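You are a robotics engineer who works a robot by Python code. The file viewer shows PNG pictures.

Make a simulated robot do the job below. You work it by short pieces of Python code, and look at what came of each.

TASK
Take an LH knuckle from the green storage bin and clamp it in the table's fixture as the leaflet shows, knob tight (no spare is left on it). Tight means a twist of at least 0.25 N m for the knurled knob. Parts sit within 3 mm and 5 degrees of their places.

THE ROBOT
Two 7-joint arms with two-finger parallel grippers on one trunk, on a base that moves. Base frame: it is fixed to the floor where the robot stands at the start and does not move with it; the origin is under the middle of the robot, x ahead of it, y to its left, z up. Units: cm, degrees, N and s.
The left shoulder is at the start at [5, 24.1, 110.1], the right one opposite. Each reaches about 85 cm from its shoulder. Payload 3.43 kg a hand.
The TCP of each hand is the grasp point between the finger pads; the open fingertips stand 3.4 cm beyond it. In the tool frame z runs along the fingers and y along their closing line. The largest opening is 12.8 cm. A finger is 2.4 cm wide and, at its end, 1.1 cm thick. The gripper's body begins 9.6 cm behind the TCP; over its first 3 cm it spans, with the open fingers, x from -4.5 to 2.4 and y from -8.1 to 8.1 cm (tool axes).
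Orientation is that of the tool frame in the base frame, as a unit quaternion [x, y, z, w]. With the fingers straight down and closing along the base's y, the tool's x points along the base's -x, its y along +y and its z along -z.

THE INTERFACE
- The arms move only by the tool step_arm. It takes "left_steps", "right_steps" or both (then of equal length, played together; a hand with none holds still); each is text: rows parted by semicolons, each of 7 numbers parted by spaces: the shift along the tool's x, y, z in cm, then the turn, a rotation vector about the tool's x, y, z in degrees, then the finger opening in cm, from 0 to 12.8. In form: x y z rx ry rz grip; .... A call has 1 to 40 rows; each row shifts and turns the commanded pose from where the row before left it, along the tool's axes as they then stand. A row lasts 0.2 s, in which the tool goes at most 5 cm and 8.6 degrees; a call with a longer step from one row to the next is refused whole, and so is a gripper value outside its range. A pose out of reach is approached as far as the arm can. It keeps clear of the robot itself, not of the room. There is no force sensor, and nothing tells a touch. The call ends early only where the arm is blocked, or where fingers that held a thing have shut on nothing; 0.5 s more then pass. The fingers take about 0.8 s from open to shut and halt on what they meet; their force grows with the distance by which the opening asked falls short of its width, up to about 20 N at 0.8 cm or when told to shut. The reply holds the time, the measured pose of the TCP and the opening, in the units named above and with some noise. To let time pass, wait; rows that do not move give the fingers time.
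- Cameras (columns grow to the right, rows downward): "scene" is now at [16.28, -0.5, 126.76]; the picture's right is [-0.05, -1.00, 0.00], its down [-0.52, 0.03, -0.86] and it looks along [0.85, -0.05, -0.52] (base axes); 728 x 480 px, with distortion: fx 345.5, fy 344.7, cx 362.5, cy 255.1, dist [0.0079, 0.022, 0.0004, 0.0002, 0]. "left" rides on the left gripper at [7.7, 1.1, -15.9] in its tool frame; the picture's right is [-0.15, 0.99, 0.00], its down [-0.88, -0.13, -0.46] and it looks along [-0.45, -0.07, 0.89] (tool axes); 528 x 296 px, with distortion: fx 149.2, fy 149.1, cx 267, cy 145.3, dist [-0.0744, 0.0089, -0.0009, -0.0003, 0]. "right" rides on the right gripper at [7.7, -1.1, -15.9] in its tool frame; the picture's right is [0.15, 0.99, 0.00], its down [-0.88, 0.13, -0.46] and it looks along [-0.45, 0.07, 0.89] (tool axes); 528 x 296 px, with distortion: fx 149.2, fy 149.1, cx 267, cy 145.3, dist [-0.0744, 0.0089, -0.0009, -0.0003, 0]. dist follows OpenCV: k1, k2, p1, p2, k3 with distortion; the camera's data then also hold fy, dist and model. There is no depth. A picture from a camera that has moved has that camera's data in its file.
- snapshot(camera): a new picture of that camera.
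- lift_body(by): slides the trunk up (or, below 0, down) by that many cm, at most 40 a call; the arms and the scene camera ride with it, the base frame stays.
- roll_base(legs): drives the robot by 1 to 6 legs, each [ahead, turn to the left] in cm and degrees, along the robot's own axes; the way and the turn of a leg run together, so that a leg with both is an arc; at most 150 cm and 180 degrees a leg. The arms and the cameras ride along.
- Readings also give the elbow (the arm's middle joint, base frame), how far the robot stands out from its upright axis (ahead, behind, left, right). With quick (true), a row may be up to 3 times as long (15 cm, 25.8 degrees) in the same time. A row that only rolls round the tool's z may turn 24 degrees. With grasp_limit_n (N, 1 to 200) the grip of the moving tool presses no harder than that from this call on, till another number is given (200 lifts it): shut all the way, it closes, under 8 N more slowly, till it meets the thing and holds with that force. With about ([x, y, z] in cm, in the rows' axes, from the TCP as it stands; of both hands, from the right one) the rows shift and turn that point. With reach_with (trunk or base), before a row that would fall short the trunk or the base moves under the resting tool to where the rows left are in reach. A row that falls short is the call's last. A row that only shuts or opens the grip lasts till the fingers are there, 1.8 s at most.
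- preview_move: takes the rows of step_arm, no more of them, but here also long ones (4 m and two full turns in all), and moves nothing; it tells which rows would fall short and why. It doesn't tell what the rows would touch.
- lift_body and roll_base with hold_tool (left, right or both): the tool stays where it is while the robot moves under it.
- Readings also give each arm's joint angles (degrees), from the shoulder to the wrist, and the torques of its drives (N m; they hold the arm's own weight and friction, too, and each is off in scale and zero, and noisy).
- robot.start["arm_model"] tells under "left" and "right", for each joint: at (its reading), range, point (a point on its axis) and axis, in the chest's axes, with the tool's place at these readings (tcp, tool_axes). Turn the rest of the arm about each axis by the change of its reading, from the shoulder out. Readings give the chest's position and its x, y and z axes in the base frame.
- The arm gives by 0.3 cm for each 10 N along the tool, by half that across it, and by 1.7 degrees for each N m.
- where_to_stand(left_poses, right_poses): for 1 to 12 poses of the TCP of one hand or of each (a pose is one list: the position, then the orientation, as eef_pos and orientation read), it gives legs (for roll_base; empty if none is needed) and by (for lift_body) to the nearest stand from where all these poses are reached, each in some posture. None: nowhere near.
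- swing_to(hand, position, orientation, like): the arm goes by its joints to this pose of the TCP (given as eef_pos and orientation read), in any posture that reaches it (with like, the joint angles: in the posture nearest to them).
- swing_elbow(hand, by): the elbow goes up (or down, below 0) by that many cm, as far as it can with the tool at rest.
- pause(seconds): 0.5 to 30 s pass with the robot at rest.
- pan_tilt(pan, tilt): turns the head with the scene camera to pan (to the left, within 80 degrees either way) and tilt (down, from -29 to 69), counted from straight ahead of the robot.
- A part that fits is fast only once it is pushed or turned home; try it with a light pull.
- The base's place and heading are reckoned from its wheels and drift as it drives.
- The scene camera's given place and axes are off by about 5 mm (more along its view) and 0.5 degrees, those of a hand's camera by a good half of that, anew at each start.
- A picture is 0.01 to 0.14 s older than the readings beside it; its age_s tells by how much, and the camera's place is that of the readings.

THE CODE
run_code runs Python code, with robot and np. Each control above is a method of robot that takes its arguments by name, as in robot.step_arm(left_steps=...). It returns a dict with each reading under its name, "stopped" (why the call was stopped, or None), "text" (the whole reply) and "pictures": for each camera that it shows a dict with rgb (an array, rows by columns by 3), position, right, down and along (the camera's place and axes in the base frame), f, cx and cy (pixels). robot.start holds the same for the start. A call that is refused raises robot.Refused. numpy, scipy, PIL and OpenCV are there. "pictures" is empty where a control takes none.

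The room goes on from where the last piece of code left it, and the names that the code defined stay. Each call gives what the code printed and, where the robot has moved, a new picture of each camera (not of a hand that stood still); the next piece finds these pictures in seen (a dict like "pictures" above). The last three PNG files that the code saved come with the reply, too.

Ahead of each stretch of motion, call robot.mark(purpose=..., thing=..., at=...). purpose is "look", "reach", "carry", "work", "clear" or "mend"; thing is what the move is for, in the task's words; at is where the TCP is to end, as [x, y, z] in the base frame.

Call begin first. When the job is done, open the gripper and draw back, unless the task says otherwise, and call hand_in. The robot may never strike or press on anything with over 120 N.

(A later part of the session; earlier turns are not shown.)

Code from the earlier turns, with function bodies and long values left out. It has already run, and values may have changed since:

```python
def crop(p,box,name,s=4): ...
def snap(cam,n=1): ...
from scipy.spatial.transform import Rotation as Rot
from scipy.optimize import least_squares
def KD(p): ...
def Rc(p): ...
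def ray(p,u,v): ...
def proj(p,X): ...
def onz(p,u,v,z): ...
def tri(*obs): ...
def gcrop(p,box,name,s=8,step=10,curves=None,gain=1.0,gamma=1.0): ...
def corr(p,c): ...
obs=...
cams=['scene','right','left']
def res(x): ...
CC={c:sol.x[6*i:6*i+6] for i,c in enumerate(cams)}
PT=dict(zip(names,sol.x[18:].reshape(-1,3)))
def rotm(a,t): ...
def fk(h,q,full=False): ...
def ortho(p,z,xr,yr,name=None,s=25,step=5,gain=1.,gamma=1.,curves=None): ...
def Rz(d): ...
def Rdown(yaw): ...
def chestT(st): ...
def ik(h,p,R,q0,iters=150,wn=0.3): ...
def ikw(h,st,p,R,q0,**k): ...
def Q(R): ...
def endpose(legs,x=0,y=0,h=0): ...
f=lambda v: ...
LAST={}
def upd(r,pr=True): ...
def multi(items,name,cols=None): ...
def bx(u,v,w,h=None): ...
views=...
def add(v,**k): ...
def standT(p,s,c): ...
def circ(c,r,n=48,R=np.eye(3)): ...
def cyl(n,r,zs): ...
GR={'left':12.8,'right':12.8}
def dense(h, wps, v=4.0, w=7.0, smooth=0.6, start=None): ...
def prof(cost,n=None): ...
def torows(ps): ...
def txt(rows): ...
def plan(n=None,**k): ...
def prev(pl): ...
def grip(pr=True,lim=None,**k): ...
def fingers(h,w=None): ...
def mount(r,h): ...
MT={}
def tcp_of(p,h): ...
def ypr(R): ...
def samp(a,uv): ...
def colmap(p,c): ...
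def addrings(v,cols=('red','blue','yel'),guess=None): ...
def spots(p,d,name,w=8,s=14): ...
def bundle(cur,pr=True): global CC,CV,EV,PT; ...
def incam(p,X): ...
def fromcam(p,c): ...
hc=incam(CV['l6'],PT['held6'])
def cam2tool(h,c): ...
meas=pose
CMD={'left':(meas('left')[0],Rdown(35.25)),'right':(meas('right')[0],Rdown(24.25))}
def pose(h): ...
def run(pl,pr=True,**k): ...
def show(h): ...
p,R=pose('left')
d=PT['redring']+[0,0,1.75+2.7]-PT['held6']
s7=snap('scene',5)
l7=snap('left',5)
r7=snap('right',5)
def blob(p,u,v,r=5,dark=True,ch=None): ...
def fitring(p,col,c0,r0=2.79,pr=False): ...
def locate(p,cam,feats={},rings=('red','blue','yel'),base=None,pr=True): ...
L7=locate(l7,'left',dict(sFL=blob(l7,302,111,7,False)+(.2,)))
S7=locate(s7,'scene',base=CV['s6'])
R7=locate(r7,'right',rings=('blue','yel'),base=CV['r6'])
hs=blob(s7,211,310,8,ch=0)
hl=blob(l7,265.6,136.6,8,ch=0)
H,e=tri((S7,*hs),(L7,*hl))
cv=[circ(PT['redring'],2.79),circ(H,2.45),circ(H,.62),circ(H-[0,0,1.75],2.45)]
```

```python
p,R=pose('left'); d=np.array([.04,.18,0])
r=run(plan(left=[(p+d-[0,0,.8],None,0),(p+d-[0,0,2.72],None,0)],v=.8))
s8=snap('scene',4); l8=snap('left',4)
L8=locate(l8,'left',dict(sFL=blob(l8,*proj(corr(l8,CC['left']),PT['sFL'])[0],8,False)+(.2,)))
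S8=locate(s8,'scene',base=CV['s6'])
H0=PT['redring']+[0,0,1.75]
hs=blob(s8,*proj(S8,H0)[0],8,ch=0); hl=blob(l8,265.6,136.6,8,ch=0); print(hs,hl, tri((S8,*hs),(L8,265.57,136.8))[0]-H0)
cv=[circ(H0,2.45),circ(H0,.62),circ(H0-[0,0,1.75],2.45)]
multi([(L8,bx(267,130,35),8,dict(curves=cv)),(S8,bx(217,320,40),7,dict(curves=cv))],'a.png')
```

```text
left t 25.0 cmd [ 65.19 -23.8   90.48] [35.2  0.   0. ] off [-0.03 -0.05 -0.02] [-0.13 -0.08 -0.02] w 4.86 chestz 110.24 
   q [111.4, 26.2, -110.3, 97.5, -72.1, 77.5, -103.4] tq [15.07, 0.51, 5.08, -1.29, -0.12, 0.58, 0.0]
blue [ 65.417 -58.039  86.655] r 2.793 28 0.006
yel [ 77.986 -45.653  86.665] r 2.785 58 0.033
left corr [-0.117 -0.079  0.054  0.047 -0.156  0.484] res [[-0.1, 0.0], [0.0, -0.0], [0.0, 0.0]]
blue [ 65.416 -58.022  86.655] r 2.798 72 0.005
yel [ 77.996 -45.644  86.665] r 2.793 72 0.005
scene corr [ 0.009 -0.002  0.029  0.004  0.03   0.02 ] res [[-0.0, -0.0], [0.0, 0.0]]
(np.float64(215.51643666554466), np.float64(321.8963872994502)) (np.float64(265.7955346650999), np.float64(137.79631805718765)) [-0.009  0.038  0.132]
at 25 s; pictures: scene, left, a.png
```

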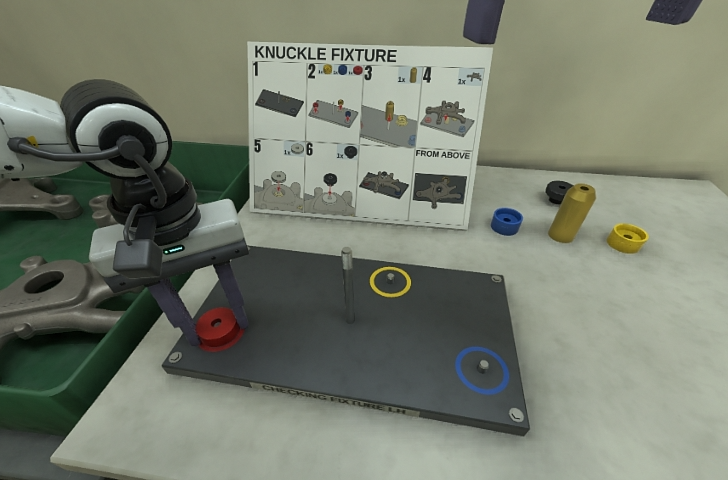

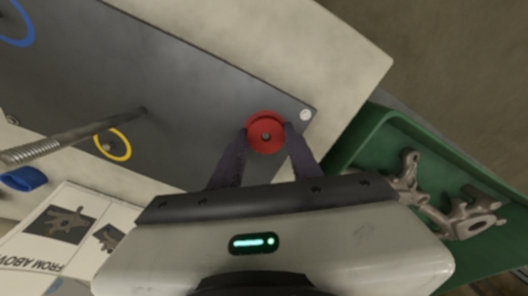

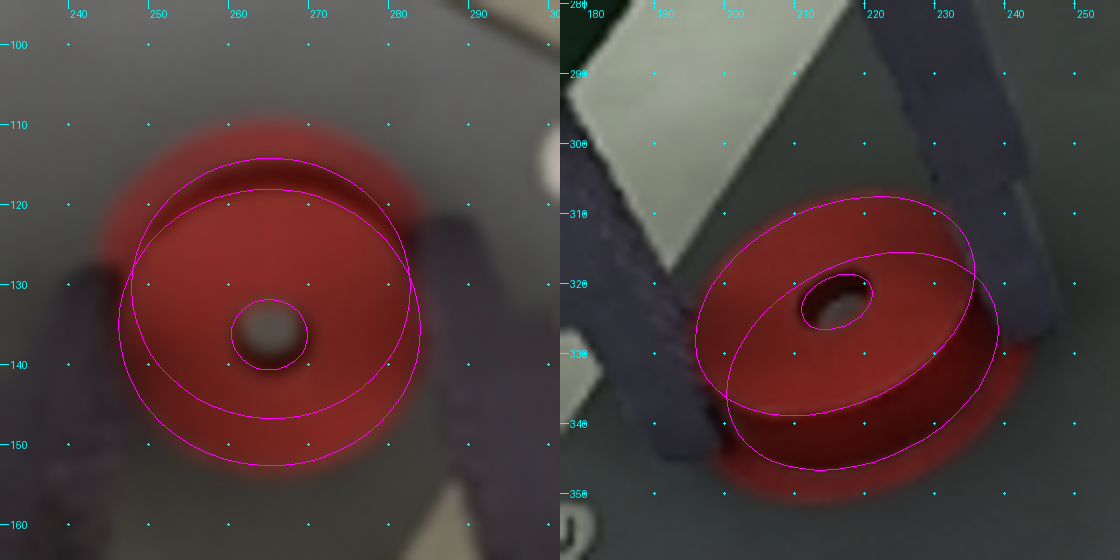

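```python
robot.mark(purpose="clear",thing="red rest",at=[61,-16,106])
r=grip(left=7.5,pr=False)
p,R=pose('left')
r=run(plan(left=[(p+[0,0,5],None,7.5),([61,-16,106],None,9)]))
def stand(): 
    c=LAST['chest position']; a=LAST['chest axes'][0]; return (c[0],c[1],np.degrees(np.arctan2(a[1],a[0])),c[2])
st=stand(); print(st,LAST['chest axes'])
def fkw(h,q,st=None):
    c,Rb=chestT(st or stand()); p,R,pts,_=fk(h,q,True); return c+Rb@p,Rb@R,c+pts@Rb.T
qa=np.array(LAST['right_joint angles'])
for tp,yw in (([95,-84.5,104],15),([85,-80,112],15)):
    qb,e,mg,el=ikw('right',st,tp,Rdown(yw),[89,59,-85,57,87,-94,-3]); print(qb,e,mg,el)
    for s in np.linspace(0,1,9):
        p,R,pts=fkw('right',qa+(qb-qa)*s); print(p.round(0),R[:,2].round(2),pts[3].round(0))
print(ikw('right',st,[95,-84.5,88.5],Rdown(15),qa)); print(ikw('right',st,[78,-45.6,90.5],Rdown(15),qa))
prev(plan(right=[([95,-84.5,104],Rdown(15),7.5),([95,-84.5,88.5],None,7.5),([95,-84.5,100],None,7.5),([78,-45.6,100],None,7.5),([78,-45.6,90.5],None,7.5)]));
```

```text
left t 27.6 cmd [ 61. -16. 106.] [35.2  0.   0. ] off [-0.02  0.01  0.26] [-0.09 -0.11 -0.1 ] w 8.89 chestz 110.24 
   q [126.7, 37.8, -105.0, 92.8, -61.1, 97.0, -116.3] tq [13.63, -2.33, 5.01, -1.86, 0.05, 0.15, 0.05]
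(27.7, -51.96, np.float64(24.430203983263578), 110.24) [[0.9105, 0.4136, 0.0001], [-0.4136, 0.9105, -0.0001], [-0.0001, 0.0, 1.0]]
[ 124.1     59.08  -114.005   49.984   99.227 -105.289   -2.07 ] 2.1640737467505632e-14 9.711196371014324 [ 66.433 -89.028 119.381]
[ 72. -57. 124.] [ 0. -0. -1.] [ 60. -81. 134.]
[ 77. -70. 127.] [ 0.14  0.11 -0.98] [ 55. -89. 133.]
[ 78. -84. 125.] [ 0.21  0.24 -0.95] [ 51. -96. 128.]
[ 79. -93. 118.] [ 0.21  0.37 -0.91] [  50. -100.  122.]
[ 81. -96. 108.] [ 0.14  0.49 -0.86] [  52. -101.  116.]
[ 85. -93. 100.] [ 0.02  0.53 -0.85] [  56. -100.  111.]
[ 88. -88.  97.] [-0.08  0.46 -0.88] [ 61. -97. 111.]
[ 92. -84.  98.] [-0.1   0.28 -0.96] [ 65. -93. 114.]
[ 95. -84. 104.] [-0.  0. -1.] [ 66. -89. 119.]
[ 148.109   64.636 -123.203   76.476  107.454 -115.      18.149] 0.3111170888065951 0.0 [ 61.465 -93.084 122.222]
[ 72. -57. 124.] [ 0. -0. -1.] [ 60. -81. 134.]
[ 75. -71. 127.] [ 0.14  0.07 -0.99] [ 53. -89. 133.]
[ 75. -83. 125.] [ 0.18  0.2  -0.96] [ 49. -96. 129.]
[ 75. -91. 119.] [ 0.16  0.36 -0.92] [  47. -100.  122.]
[ 76. -92. 111.] [ 0.07  0.49 -0.87] [  50. -102.  115.]
[ 79. -88. 106.] [-0.04  0.53 -0.85] [  54. -101.  112.]
[ 82. -82. 105.] [-0.13  0.45 -0.89] [ 59. -98. 112.]
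[ 84. -79. 107.] [-0.11  0.26 -0.96] [ 62. -95. 116.]
[ 85. -80. 112.] [ 0.  0. -1.] [ 61. -93. 122.]
(array([-51.171, 122.99 ,  23.031,  62.185, 124.419, -72.968,  -2.828]), np.float64(4.6145166411104943e-14), np.float64(14.828746857475934), array([ 66.287, -89.002, 119.807]))
(array([-65.116, 147.   ,  62.578,  94.099, 111.   , -75.18 ,  65.401]), np.float64(3.0690945122704347), np.float64(0.0), array([ 71.213, -75.586, 120.755]))
rows [33] right hand would fall short: row 31 (row 31: joint 1, 2 at its end (1 is at the shoulder); short by 2.5 cm and 0.0 degrees; another posture of the arm reaches the last pose; with reach_with the robot looks for a place from which the rows are in reach)
at 28 s; pictures: scene, left
```

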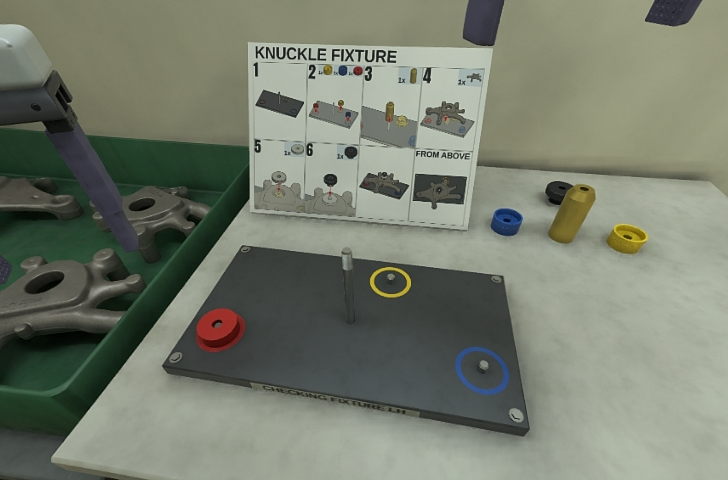

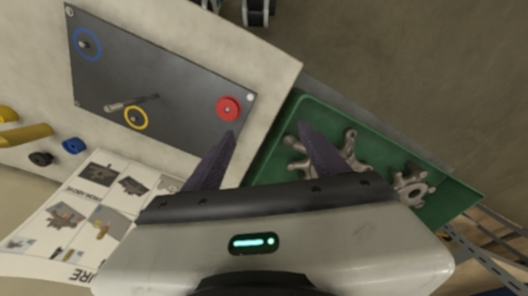

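```python
robot.mark(purpose="reach",thing="yellow cup rest",at=[95,-84.5,88.7])
qb,e,mg,el=ikw('right',st,[90,-86,104],Rdown(10),[89,59,-85,57,87,-94,-3]); print(qb,e)
try:
    r=upd(robot.swing_to(hand='right',position=[90,-86,104],orientation=Q(Rdown(10)),like=qb.round(1).tolist()))
    CMD['right']=(np.array([90,-86,104.]),Rdown(10)); show('right')
except robot.Refused as e: print(e)
```

```text
[ 131.396   70.526 -114.082   68.173   96.485 -109.033   10.293] 2.5960333466985853e-14
t 33.0 stopped None base [27.66, -51.99, 24.5] chest [27.72, -51.9, 110.15]
left [ 60.95 -16.1  106.27] ypr [35.057 -0.069  0.219] w 8.89 
   q [ 126.7   37.6 -105.    92.7  -61.1   97.1 -116.3] tq [13.14 -1.25  5.24 -1.64  0.08  0.05 -0.01]
right [ 90.   -85.99 104.03] ypr [9.756 0.104 0.124] w 12.82 
   q [ 126.1   71.2 -106.3   67.6   93.8 -111.    10.2] tq [ 8.58 -7.34  6.04 -0.54 -0.02 -0.06  0.02]
right t 33.0 cmd [ 90. -86. 104.] [10.  0.  0.] off [-0.03 -0.01  0.01] [ 0.16  0.04 -0.27] w 12.82 chestz 110.15 
   q [126.1, 71.2, -106.3, 67.6, 93.8, -111.0, 10.2] tq [8.58, -7.34, 6.04, -0.54, -0.02, -0.06, 0.02]
at 33 s; pictures: scene, right
```

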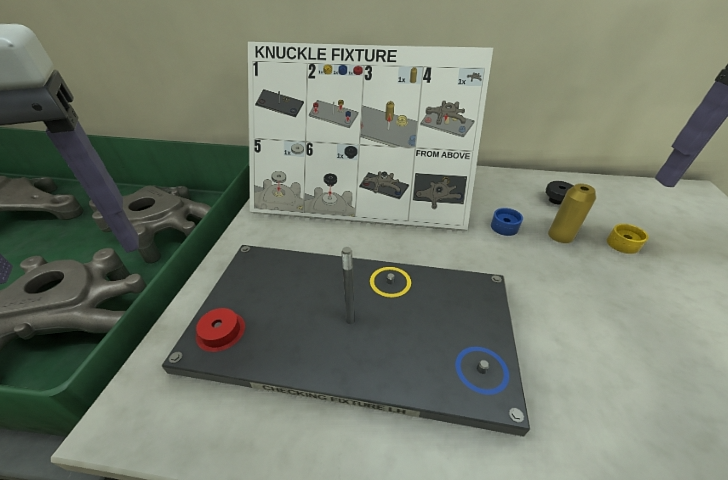

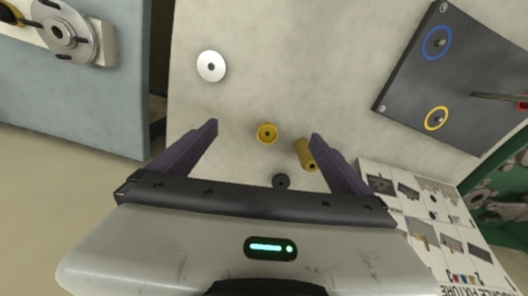

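```python
r9=snap('right',5); l9=snap('left',5); s9=snap('scene',5)
def addrings(v,cols=('red','blue','yel')):
    p=corr(views[v][0],CC[views[v][1]]) if v not in CV else CV[v]
    for col in cols:
        c=fitring(p,col,PT[col+'ring'],pr=True)
        if c is not None: add(v,**{col+'ring':tuple(proj(p,c)[0])+(.12,)})
def autof(p,cam,spec):
    q=corr(p,CC[cam]); out={}
    for n,(rad,dark) in spec.items():
        uv=proj(q,PT[n])[0]; out[n]=blob(p,*uv,rad,dark); print(n,uv.round(1),np.round(out[n],1))
    return out
views['r9']=(r9,'right',2); addrings('r9',['blue','yel'])
f=autof(r9,'right',dict(yelhole=(4.5,True),sleevetop=(4.5,True),knob=(4,True),washer=(6,True),sFR=(6,False),sBR=(4.5,False)))
spots(r9,f,'a.png')
gcrop(corr(r9,CC['right']),(180,40,380,200),'b.png',6,curves=[PT[n] for n in f]+fingers('right'))
```

```text
blue [ 65.447 -57.465  86.655] r 2.796 72 0.008
yelhole [265.4 131.1] [266.8 133.3]
sleevetop [309.4 163.9] [311.9 165.7]
knob [279.2 181.9] [280.6 183.2]
washer [208.8  63.5] [210.7  66.3]
sFR [441.3   5.6] [443.6   6.7]
sBR [380.2 107. ] [382.4 108.2]
at 33 s; pictures: a.png, b.png
```

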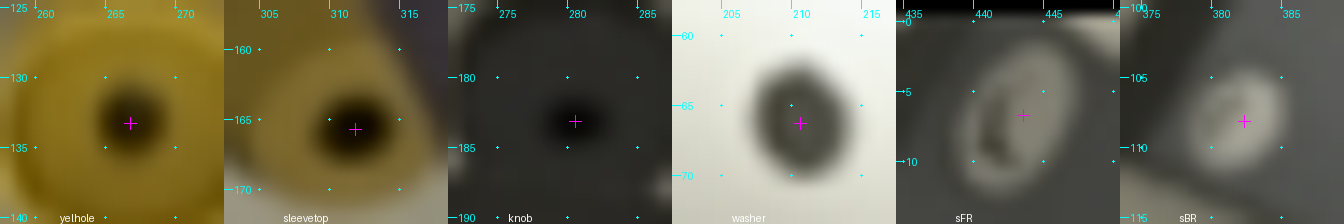

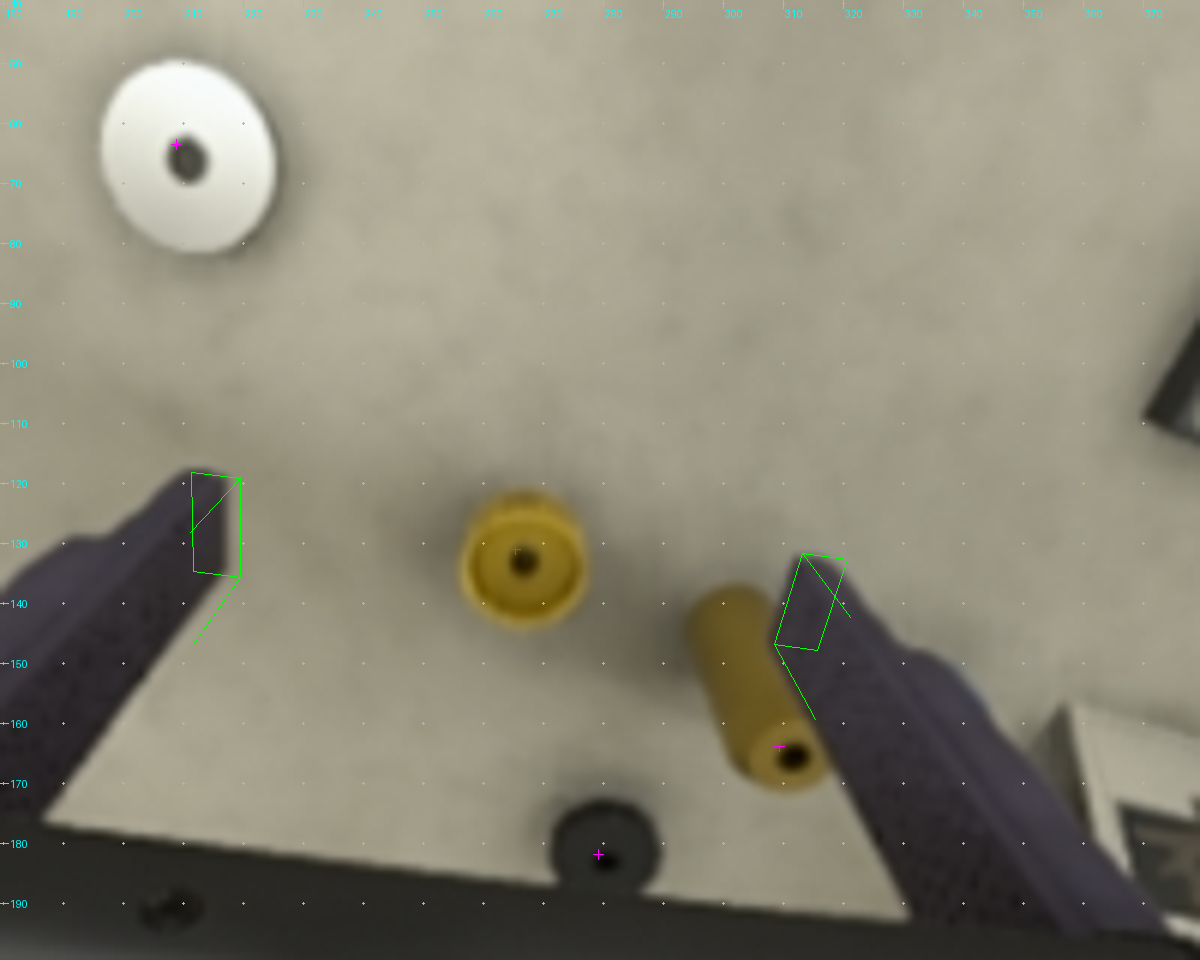

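```python
R9=locate(r9,'right',f,rings=('blue','yel'))
def local(p,q,cam,X): # place of world point X in the arm's own readings, by the located picture q
    return fromcam(corr(p,CC[cam]),incam(q,X))
Y=local(r9,R9,'right',PT['yelhole']); print(Y,onz(corr(r9,CC['right']),*f['yelhole'],86.5))
pl=plan(right=[([Y[0],Y[1],99],Rdown(10),7.3),([Y[0],Y[1],92.5],None,7.2)],v=2.5); prev(pl)
r=run(pl)
r10=snap('right',5); q=corr(r10,CC['right'])
f=dict(yelhole=blob(r10,*proj(q,Y)[0],6.5)); print(f,onz(q,*f['yelhole'],Y[2]),tri((q,*f['yelhole']),(corr(r9,CC['right']),266.8,133.3)))
gcrop(q,(180,40,400,200),'b.png',6,curves=[Y,circ(Y+[0,0,1],2.4)]+fingers('right'))
```

```text
blue [ 65.431 -58.03   86.655] r 2.778 72 0.007
yel [ 77.971 -45.773  86.665] r 2.758 72 0.013
right corr [-0.334 -0.404 -0.024  0.047 -0.17   0.247] res [[0.4, -0.4], [-0.3, 0.1], [0.4, 0.2], [-0.1, -0.4], [-0.4, 0.1], [-0.5, 0.2], [0.0, -0.1], [0.0, 0.1]]
[ 95.218 -84.016  86.695] [ 95.416 -84.052  86.5  ]
rows [8] every row is in reach
right t 35.0 cmd [ 95.22 -84.02  92.5 ] [10.  0.  0.] off [ 0.06 -0.02 -0.08] [-0.07 -0.1   0.06] w 7.27 chestz 110.11 
   q [109.9, 66.2, -109.7, 60.7, 97.5, -92.5, 7.6] tq [9.89, -4.16, 5.99, -0.76, -0.02, 0.08, 0.06]
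{'yelhole': (np.float64(265.9017329657346), np.float64(128.38007089405278))} [ 95.423 -84.082  86.695] (array([ 96.123, -83.835,  84.688]), [[0.1, -0.0], [-0.1, 0.0]])
at 35 s; pictures: scene, right, b.png
```

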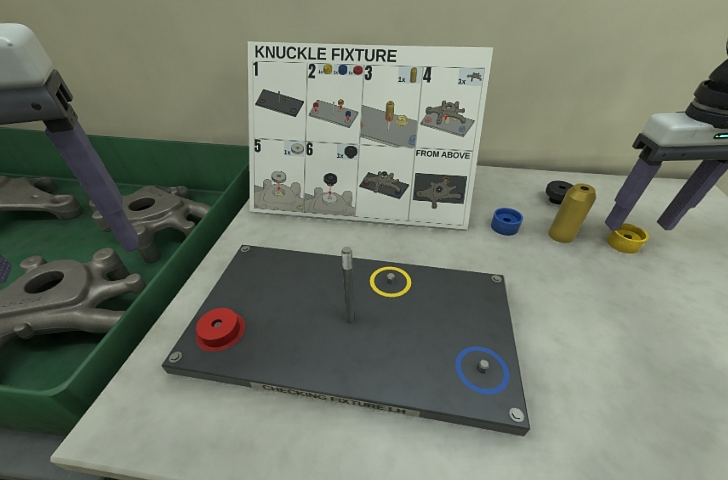

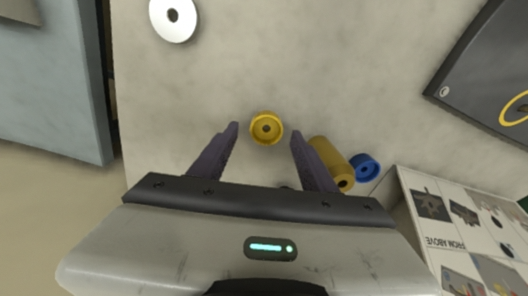

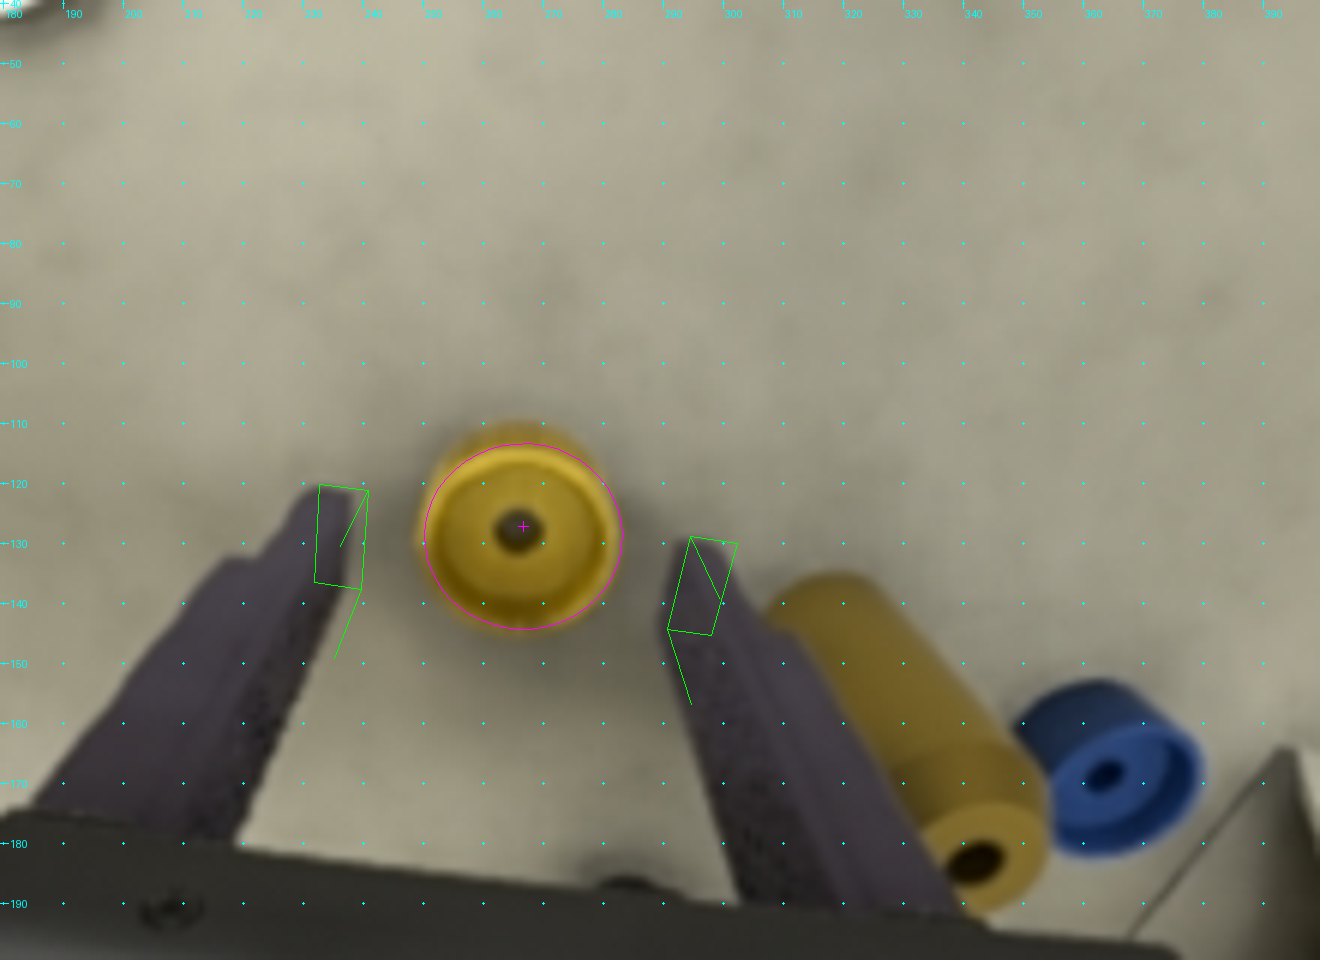

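```python
TOOLOBS={'right':[([1.2,-3.635,3.4],(238.0,121.2)),([1.2,3.635,3.4],(292.3,129.0))],'left':[([1.2,-3.805,3.4],(237.2,128.8)),([1.2,3.805,3.4],(292.5,120.5))]}
def toolcam(h,c=None):
    q=dict(r9); q['position']=MT[h][0]; q['right'],q['down'],q['along']=MT[h][1].T; return corr(q,CC[h] if c is None else c)
def standT(p,s,c):
    q=dict(p); R=Rot.from_rotvec(s[3:],degrees=True).as_matrix(); c=np.array([c[0],c[1],86.])
    q['position']=R@(np.array(p['position'])-c)+c+s[:3]
    for k in ('right','down','along'): q[k]=R@p[k]
    return q
def bundle(cur,pr=True):
    global CC,PT,CV,EV,SS
    names=[n for n in obs if len(obs[n])>=2]; vn=list(views); sts=sorted({v[2] for v in views.values()})
    nS=6*len(sts); nV=6*len(vn); ix={n:i for i,n in enumerate(names)}
    vo={v:np.array([(ix[n],o[1],o[2],o[3] if len(o)>3 else .3) for n in names for o in obs[n] if o[0]==v]) for v in vn}
    sv=np.array([[.05,.05,.05,.1,.1,.1] if views[v][1]=='scene' else [.15,.15,.12,.15,.15,.15] for v in vn])
    def unpack(x):
        C={c:x[6*i:6*i+6] for i,c in enumerate(cams)}; S={s:x[18+6*i:24+6*i] for i,s in enumerate(sts)}
        E=x[18+nS:18+nS+nV].reshape(-1,6); P=x[18+nS+nV:].reshape(-1,3); V={}
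        for i,k in enumerate(vn):
            key=np.r_[C[views[k][1]]+E[i],S[views[k][2]]].tobytes()
            if (k,key) not in cache: cache[k,key]=standT(corr(views[k][0],C[views[k][1]]+E[i]),S[views[k][2]],(70,-45))
            V[k]=cache[k,key]
        return C,S,E,P,V
    cache={}
    def res(x):
        C,S,E,P,V=unpack(x); out=[]
        for v in vn:
            a=vo[v]
            if len(a): out.append(((proj(V[v],P[a[:,0].astype(int)])-a[:,1:3])/a[:,3:4]).ravel())
        for c in cams: out.append(C[c]/(np.array([.4,.4,.7,.4,.4,.4])*(1 if c=='scene' else .6)))
        for h,o in TOOLOBS.items(): out.append(((proj(toolcam(h,C[h]),[a for a,b in o])-[b for a,b in o])/[.5,1]).ravel())
        for s in sts: out.append(S[s]/([2,2,.2,.3,.3,1.5] if s!=cur else [.001,.001,.001,.3,.3,.001]))
        out.append((E/sv).ravel())
        zs=np.array([P[ix[n]][2] for n in ['redring','bluering','yelring','postbase']]+[P[ix[n]][2]-.15 for n in ['sFL','sFR','sBL','sBR']])
        out.append((zs-zs.mean())/np.array([.005,.005,.005,.05,.05,.05,.05,.05]))
        for a,b in (('redring','redpin'),('bluering','bluepin'),('yelring','yelpin'),('postbase','posttop')): out.append((P[ix[a]]-P[ix[b]])[:2]/.015)
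        return np.concatenate(out)
    x0=np.r_[np.concatenate([CC[c] for c in cams]),np.zeros(nS+nV),np.concatenate([PT[n] if n in PT else tri(*[(views[o[0]][0],o[1],o[2]) for o in obs[n]])[0] for n in names])]
    sol=least_squares(res,x0,loss='soft_l1',f_scale=2,max_nfev=25)
    CC,SS,E,P,CV=unpack(sol.x); PT=dict(zip(names,P)); EV=dict(zip(vn,E))
    cov=np.linalg.inv(sol.jac.T@sol.jac); sd=np.sqrt(np.diag(cov)); sp=sd[18+nS+nV:].reshape(-1,3)
    print('cost',sol.cost,len(sol.fun)-len(x0),'\n',CC,'\n',SS)
    if pr:
        for i,n in enumerate(names):
            if pr is True or n in pr: print(n,PT[n],sp[i],[(o[0],(proj(CV[o[0]],PT[n])[0]-o[1:3]).round(1).tolist()) for o in obs[n] if np.abs(proj(CV[o[0]],PT[n])[0]-o[1:3]).max()>.6])
add('r9',yelhole=(266.8,133.3),sleevetop=(311.9,165.7),knob=(280.6,183.2),washer=(210.7,66.3),sFR=(443.1,6.9),sBR=(382.1,108.2)); CV['r9']=R9; addrings('r9',['blue','yel'])
views['r10']=(r10,'right',2); add('r10',**autof(r10,'right',dict(yelhole=(6.5,True),sleevetop=(7,True),bluehole=(5,True),washer=(9,True),sBR=(7,False))))
views['l7']=(l7,'left',2); CV['l7']=L7; addrings('l7',['blue','yel']); add('l7',sFL=blob(l7,302,111,7,False),held7=(265.57,136.84)); add('s6',held7=(211.19,310.03)); add('l6',held6=(265.57,136.84))
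bundle(2); print({k:v.round(2) for k,v in EV.items()})
Yt=cam2tool('right',incam(CV['r10'],PT['yelhole'])); print('in tool',Yt, cam2tool('left',incam(CV['l7'],PT['held7'])))
```

```text
blue [ 65.433 -58.012  86.655] r 2.782 72 0.008
yel [ 77.98  -45.677  86.665] r 2.769 72 0.013
yelhole [264.  124.4] [265.9 128.4]
sleevetop [338.8 179.6] [341.5 183.8]
bluehole [362.3 166.5] [363.7 168.9]
washer [169.7   9.4] [172.2  14.8]
sBR [441.8  88.4] [444.5  91.2]
blue [ 65.417 -58.021  86.655] r 2.807 48 0.009
yel [ 77.998 -45.642  86.665] r 2.788 56 0.029
cost 61.65094867843932 238 
 {'scene': array([ 0.052,  0.068, -0.347,  0.006, -0.115,  0.539]), 'right': array([ 0.242, -0.164,  0.335,  0.133,  0.303, -0.165]), 'left': array([ 0.258, -0.178,  0.04 , -0.126, -0.225,  0.154])} 
 {0: array([-0.533,  0.237,  0.038, -0.037, -0.007,  0.141]), 1: array([-0.096,  0.396,  0.07 , -0.014,  0.187,  0.677]), 2: array([ 0.   , -0.   , -0.   , -0.043,  0.172, -0.   ])}
redring [ 65.228 -23.911  86.69 ] [0.112 0.104 0.177] []
redpin [ 65.23  -23.906  87.866] [0.113 0.104 0.181] []
sFL [ 60.629 -20.308  86.836] [0.116 0.112 0.179] []
sFR [ 60.619 -60.755  86.853] [0.098 0.087 0.178] [('s0', [-0.1, 0.6])]
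sBL [ 81.027 -20.314  86.826] [0.141 0.117 0.181] []
sBR [ 80.978 -60.739  86.859] [0.108 0.088 0.178] []
bluering [ 65.502 -57.551  86.689] [0.097 0.082 0.177] []
bluepin [ 65.509 -57.552  87.85 ] [0.097 0.083 0.178] [('s6', [0.1, 0.8])]
yelring [ 77.91  -45.045  86.689] [0.105 0.084 0.177] []
red [ 56.727 -98.677  86.445] [0.143 0.172 0.205] []
washer [ 85.216 -99.254  85.853] [0.141 0.136 0.193] []
sleevetop [ 96.196 -73.929  94.555] [0.128 0.108 0.176] [('l1', [0.6, 1.0])]
bore [73.043 14.042 81.097] [0.489 0.214 0.402] []
boss1 [81.754 10.173 80.212] [0.579 0.198 0.428] []
boss2 [77.23  20.945 80.818] [0.626 0.276 0.505] []
boss3 [77.157  1.469 79.525] [0.495 0.157 0.402] []
yelhole [ 95.392 -83.742  86.435] [0.137 0.117 0.189] []
bluehole [ 97.015 -64.303  86.419] [0.133 0.105 0.186] []
knob [107.776 -75.616  87.838] [0.167 0.13  0.193] []
postbase [ 69.862 -40.539  86.676] [0.109 0.088 0.18 ] []
yelpin [ 77.911 -45.043  87.916] [0.106 0.085 0.185] []
posttop [ 69.856 -40.54   99.614] [0.109 0.087 0.171] []
held6 [ 65.516 -24.306 105.044] [0.123 0.112 0.17 ] []
held7 [ 65.155 -24.129  91.192] [0.134 0.121 0.217] []
{'s0': array([ 0.01,  0.01,  0.01, -0.01,  0.01,  0.01]), 's1': array([ 0.  , -0.01, -0.02, -0.03,  0.  ,  0.03]), 'r1': array([ 0.01, -0.02,  0.02,  0.01, -0.03, -0.07]), 'l1': array([ 0.01,  0.02,  0.02, -0.11, -0.02, -0.05]), 's2': array([-0.01,  0.01, -0.  , -0.03, -0.05,  0.01]), 'l2': array([-0.05,  0.  ,  0.01, -0.02, -0.04,  0.05]), 'r2': array([-0.01,  0.04, -0.08,  0.03,  0.08,  0.01]), 'l3': array([ 0.03,  0.06,  0.05, -0.06, -0.07, -0.04]), 's6': array([ 0.  , -0.  ,  0.01,  0.07,  0.03, -0.02]), 'l6': array([ 0.02,  0.  , -0.01,  0.05,  0.05,  0.06]), 'r6': array([-0.02,  0.07,  0.04,  0.04,  0.1 ,  0.02]), 'r9': array([-0.05,  0.01,  0.02,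 -0.04, -0.02,  0.02]), 'r10': array([ 0.08, -0.05, -0.01, -0.03, -0.06, -0.05]), 'l7': array([-0.01, -0.12, -0.06,  0.07, -0.04,  0.03])}
in tool [-0.22   0.262  5.913] [ 0.059 -0.02   1.852]
at 35 s; pictures: none, as the robot has not moved
```

```python
p,R=pose('right'); g=p+R@(Yt-[0,0,2.3])
r=run(plan(right=[(g,None,7)],v=2)); r=grip(right=0)
r11=snap('right',4); hr=blob(r11,*proj(toolcam('right'),[0,0,2.3])[0],7.5); Ht=onz(toolcam('right'),*hr,2.3); print(hr,Ht)
if 4.5<LAST['right_width']<5.1:
    R1=Rdown(15); hov=PT['yelring']+[0,0,1.75+2.7]-R1@Ht
    robot.mark(purpose="carry",thing="yellow cup rest",at=(hov-[0,0,2.7]).tolist())
    pl=plan(right=[(g+[0,0,3],None,0),([83,-80,96],None,0),([hov[0],hov[1]-2,97],R1,0),(hov,None,0)]); 
    if prev(pl).get('every row is in reach') is not None or True: r=run(pl)
```

```text
right t 36.4 cmd [ 95.39 -83.72  88.89] [10.  0.  0.] off [-0.16 -0.05  0.01] [-0.06 -0.05  0.08] w 6.97 chestz 110.11 
   q [105.2, 66.6, -109.5, 61.6, 97.8, -88.0, 8.1] tq [10.37, -3.8, 5.86, -1.53, -0.04, -0.04, -0.04]
right t 37.7 cmd [ 95.39 -83.72  88.89] [10.  0.  0.] off [-0.16 -0.04  0.02] [-0.05 -0.05  0.08] w 4.83 chestz 110.11 
   q [105.2, 66.6, -109.5, 61.6, 97.8, -88.0, 8.1] tq [10.45, -3.38, 5.81, -1.26, -0.04, -0.04, 0.03]
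(np.float64(263.59879767418937), np.float64(137.978515817483)) [-0.256 -0.034  2.3  ]
rows [16] every row is in reach
right t 41.3 cmd [ 77.65 -45.08  93.44] [15.  0.  0.] off [-0.01  0.11 -0.04] [-0.01 -0.11  0.2 ] w 4.83 chestz 110.14 
   q [110.0, 31.8, -105.1, 92.9, 106.5, -85.1, 67.4] tq [12.98, -0.46, 6.85, -1.93, -0.08, 0.08, 0.02]
at 41 s; pictures: scene, right
```

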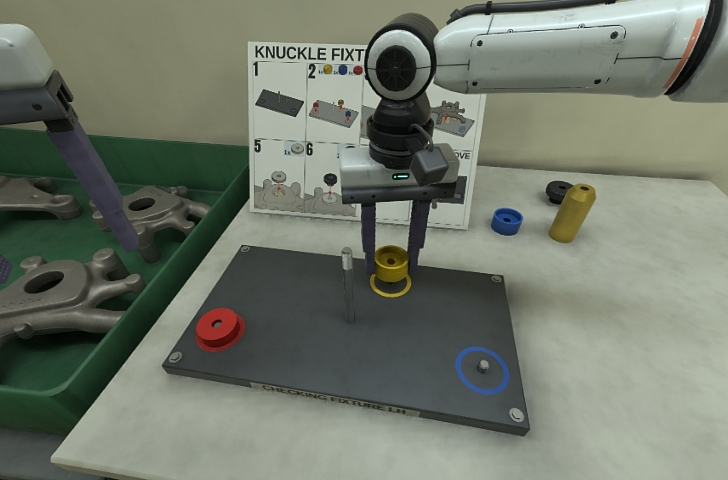

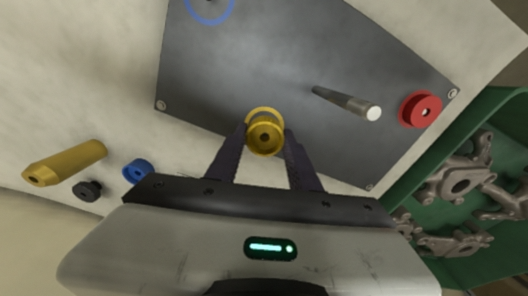

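```python
def autof(p,cam,spec,q=None,pr=False):
    q=q or corr(p,CC[cam]); out={}; Hh,Ww=p['rgb'].shape[:2]
    for n,(rad,dark) in spec.items():
        uv=proj(q,PT[n])[0]; c=proj(q,circ(PT[n],rad)); rr=np.linalg.norm(c-uv,axis=1).max()+2.2
        if rr<uv[0]<Ww-rr and rr<uv[1]<Hh-rr: out[n]=blob(p,*uv,rr,dark)
    return out
SC=(.85,False); HO=(.62,True)
s12=snap('scene',5); r12=snap('right',5); l12=snap('left',5)
f=autof(r12,'right',dict(sFL=SC,sBR=SC,posttop=(.55,False),sleevetop=HO,bluehole=HO))
R12=locate(r12,'right',f,rings=('blue','yel')); S12=locate(s12,'scene',base=CV['s6'],rings=('blue','yel'))
LP=locate(l9,'left',autof(l9,'left',dict(sFL=SC,sFR=SC,bluehole=HO)),rings=('blue','yel')); L12=dict(LP,rgb=l12['rgb'])
H0=PT['yelring']+[0,0,4.45]
hs=blob(s12,*proj(S12,H0)[0],6); hr=blob(r12,*hr,7.5); H,e=tri((S12,*hs),(R12,*hr)); print(hs,hr,H-H0,e)
print(fromcam(R12,incam(toolcam('right'),Ht))-H0)
cv=[circ(PT['yelring'],2.79),circ(H+[0,0,1],2.42),circ(H,.62),circ(H-[0,0,1.75],2.42)]
multi([(R12,bx(264,130,35),8,dict(curves=cv)),(S12,bx(391,270,35),8,dict(curves=cv)),(L12,bx(130,118,22),9,dict(curves=cv))],'a.png')
```

```text
blue [ 65.501 -57.536  86.689] r 2.792 30 0.004
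yel [ 77.847 -45.095  86.689] r 2.79 19 0.005
right corr [ 0.085  0.107  0.301  0.536 -0.408 -0.233] res [[-0.7, -3.6], [11.1, -13.4], [-0.1, 0.3], [0.0, -0.3], [-0.2, 0.2], [-0.1, -0.1], [0.2, 0.5]]
blue [ 65.502 -57.552  86.689] r 2.793 72 0.005
yel [ 77.91  -45.044  86.689] r 2.791 42 0.004
scene corr [-0.001 -0.004  0.01   0.01   0.008  0.019] res [[-0.0, -0.0], [0.0, 0.0]]
blue [ 65.487 -57.496  86.689] r 2.78 72 0.012
yel [ 77.905 -45.05   86.689] r 2.768 72 0.016
left corr [-0.032  0.048 -0.033  0.029  0.027 -0.001] res [[0.1, 0.1], [14.9, 0.1], [0.3, -0.1], [-0.2, -0.0], [0.0, 0.0]]
(np.float64(390.4331229834884), np.float64(260.55603530081606)) (np.float64(263.76298589201735), np.float64(137.49183879992856)) [-0.066  0.1   -0.15 ] [[0.3, 0.1], [0.3, 0.2]]
[ 0.054  0.092 -0.285]
at 41 s; pictures: a.png
```

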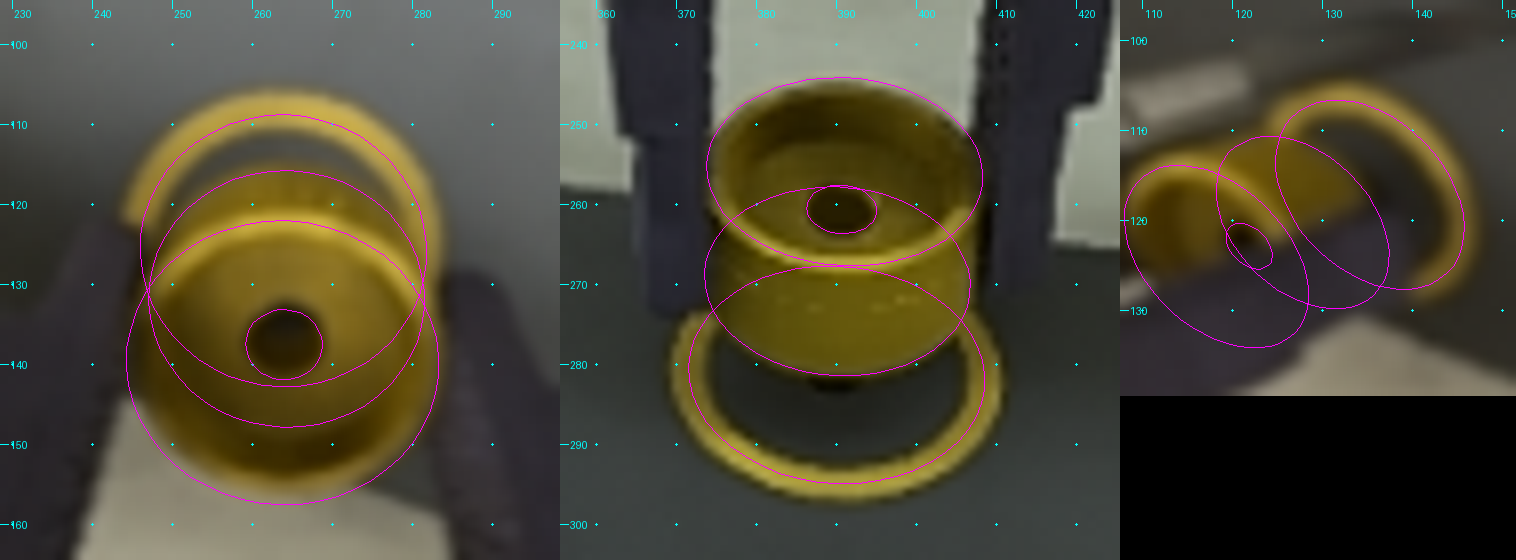

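```python
def fitcirc(p,c0,r,dark,search=.5,ch='lum',pr=False):
    m=colmap(p,ch); sg=1 if dark else -1; c=np.array(c0,float); Hh,Ww=m.shape
    uv=proj(p,circ(c,r))
    if uv.min()<1 or uv[:,0].max()>Ww-2 or uv[:,1].max()>Hh-2 or incam(p,c)[2]<1: return None
    A=np.linspace(0,2*np.pi,36,endpoint=False); D=np.stack([np.cos(A),np.sin(A),0*A],1)
    def geom(c):
        u=proj(p,c+r*D); t=np.roll(u,-1,0)-np.roll(u,1,0); n=np.stack([t[:,1],-t[:,0]],1); n/=np.linalg.norm(n,axis=1)[:,None]
        return u,n*np.sign(((u-u.mean(0))*n).sum())
    def score(c):
        u,n=geom(c); g=sg*(samp(m,u+n*.9)-samp(m,u-n*.9)); return np.mean(np.sign(g)*np.sqrt(abs(g)))
    for st_,rg in ((.1,search),(.025,.1)):
        G=[c+[a,b,0] for a in np.arange(-rg,rg+1e-6,st_) for b in np.arange(-rg,rg+1e-6,st_)]; c=G[int(np.argmax([score(g) for g in G]))]
    u,n=geom(c); ts=np.linspace(-1.5,1.5,31); E=[];N=[];O=[]
    for a,b in zip(u,n):
        g=sg*(samp(m,a+(ts+.6)[:,None]*b)-samp(m,a+(ts-.6)[:,None]*b))
        if g.max()>2 and 0<g.argmax()<30: w=np.clip(g-.6*g.max(),0,None); O.append(w@ts/w.sum()); N.append(b)
    if len(O)<18: return None
    O=np.array(O);N=np.array(N); s=least_squares(lambda x:N@x[:2]+x[2]-O,[0,0,0],loss='soft_l1',f_scale=.2)
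    if pr: print(len(O),s.x,np.std(s.fun))
    return tuple(proj(p,c)[0]+s.x[:2])
FE=dict(sFL=SC,sFR=SC,sBL=SC,sBR=SC,posttop=(.52,False),sleevetop=HO,bluehole=HO,washer=(.65,True),knob=(.55,True))
def autof(p,cam,names,q=None):
    q=q or corr(p,CC[cam]); out={}
    for n in names.split():
        uv=fitcirc(q,PT[n],*FE[n])
        if uv is not None: out[n]=uv+(.25,)
    print(list(out)); return out
R12=locate(r12,'right',autof(r12,'right','sFL sBL sBR posttop sleevetop bluehole'),rings=('blue','yel'))
LP=locate(l9,'left',autof(l9,'left','sFL sFR sBR posttop bluehole'),rings=('blue','yel')); L12=dict(LP,rgb=l12['rgb'])
hs=fitcirc(S12,H,.62,True); hr=fitcirc(R12,H,.62,True); H,e=tri((S12,*hs),(R12,*hr)); print(hs,hr,H-H0,e)
print(fromcam(R12,incam(toolcam('right'),onz(toolcam('right'),*hr,2.3)))-H0)
cv=[circ(PT['yelring'],2.79),circ(H+[0,0,1],2.42),circ(H,.62),circ(H-[0,0,1.75],2.42)]
multi([(R12,bx(264,130,35),8,dict(curves=cv)),(S12,bx(391,270,35),8,dict(curves=cv)),(L12,bx(125,118,22),9,dict(curves=cv))],'a.png')
```

```text
['sFL', 'sBL', 'sBR', 'posttop', 'sleevetop', 'bluehole']
blue [ 65.518 -57.547  86.689] r 2.791 30 0.003
yel [ 77.926 -45.081  86.689] r 2.79 19 0.004
right corr [-0.129  0.069  0.086  0.115  0.069  0.06 ] res [[-0.2, 0.2], [0.3, 0.3], [-0.0, 0.1], [-1.0, -0.0], [0.0, 0.2], [0.0, 0.1], [0.0, -0.2], [0.3, 0.0]]
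['sFL', 'sFR', 'sBR', 'posttop', 'bluehole']
blue [ 65.522 -57.558  86.689] r 2.784 72 0.01
yel [ 77.894 -45.032  86.689] r 2.767 72 0.015
left corr [-0.011  0.097  0.002  0.213  0.028 -0.11 ] res [[-0.1, 0.4], [-0.5, -0.0], [3.2, 2.4], [0.2, -0.2], [-0.0, -0.2], [0.0, -0.1], [-0.1, 0.0]]
(np.float64(390.5202142181544), np.float64(260.99469674581144)) (np.float64(264.26721817653646), np.float64(136.95824163690088)) [-0.001  0.116 -0.29 ] [[0.1, 0.0], [0.1, 0.0]]
[-0.097  0.071 -0.058]
at 41 s; pictures: a.png
```

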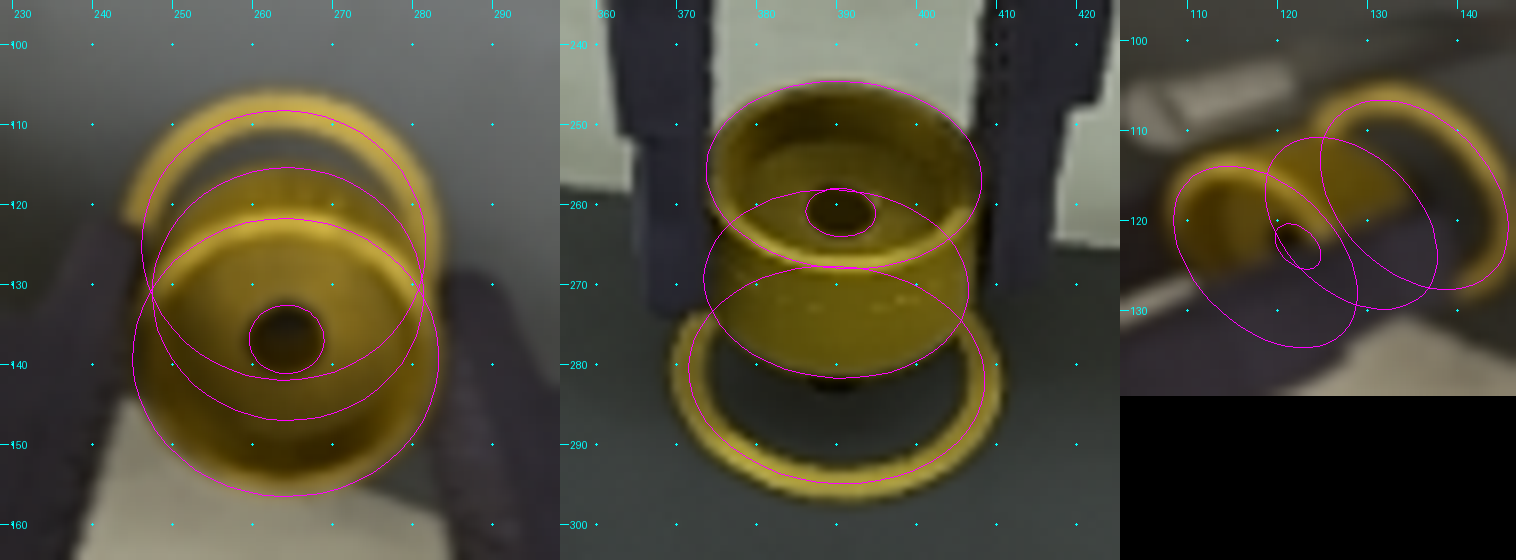

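```python
p,R=pose('right'); d=np.array([.04,-.10,0])
r=run(plan(right=[(p+d-[0,0,.7],None,0),(p+d-[0,0,2.58],None,0)],v=.8))
def checkcup(col,hr):
    s=snap('scene',4); rr=snap('right',4)
    Rq=locate(rr,'right',autof(rr,'right','sFL sFR sBL sBR posttop'),rings=('blue','yel'),pr=False); Sq=dict(CV['s6'],rgb=s['rgb'])
    H0=PT[col+'ring']+[0,0,1.75]
    cv=[circ(PT[col+'ring'],2.79),circ(H0+[0,0,1],2.42),circ(H0,.62),circ(H0-[0,0,1.75],2.42)]
    multi([(Rq,bx(264,130,35),8,dict(curves=cv)),(Sq,bx(*proj(Sq,H0)[0],35),8,dict(curves=cv)),(Rq,bx(264,130,35),8,{}),(Sq,bx(*proj(Sq,H0)[0],35),8,{})],'a.png',2)
checkcup('yel',hr)
```

```text
right t 42.7 cmd [ 77.69 -45.18  90.86] [15.  0.  0.] off [0.01 0.05 0.07] [ 0.14 -0.05  0.14] w 4.83 chestz 110.14 
   q [107.4, 32.5, -105.9, 93.9, 104.2, -82.6, 67.8] tq [12.45, -0.4, 5.76, -1.88, -0.18, -0.67, 0.07]
['sFL', 'sBL', 'sBR', 'posttop']
at 43 s; pictures: scene, right, a.png
```

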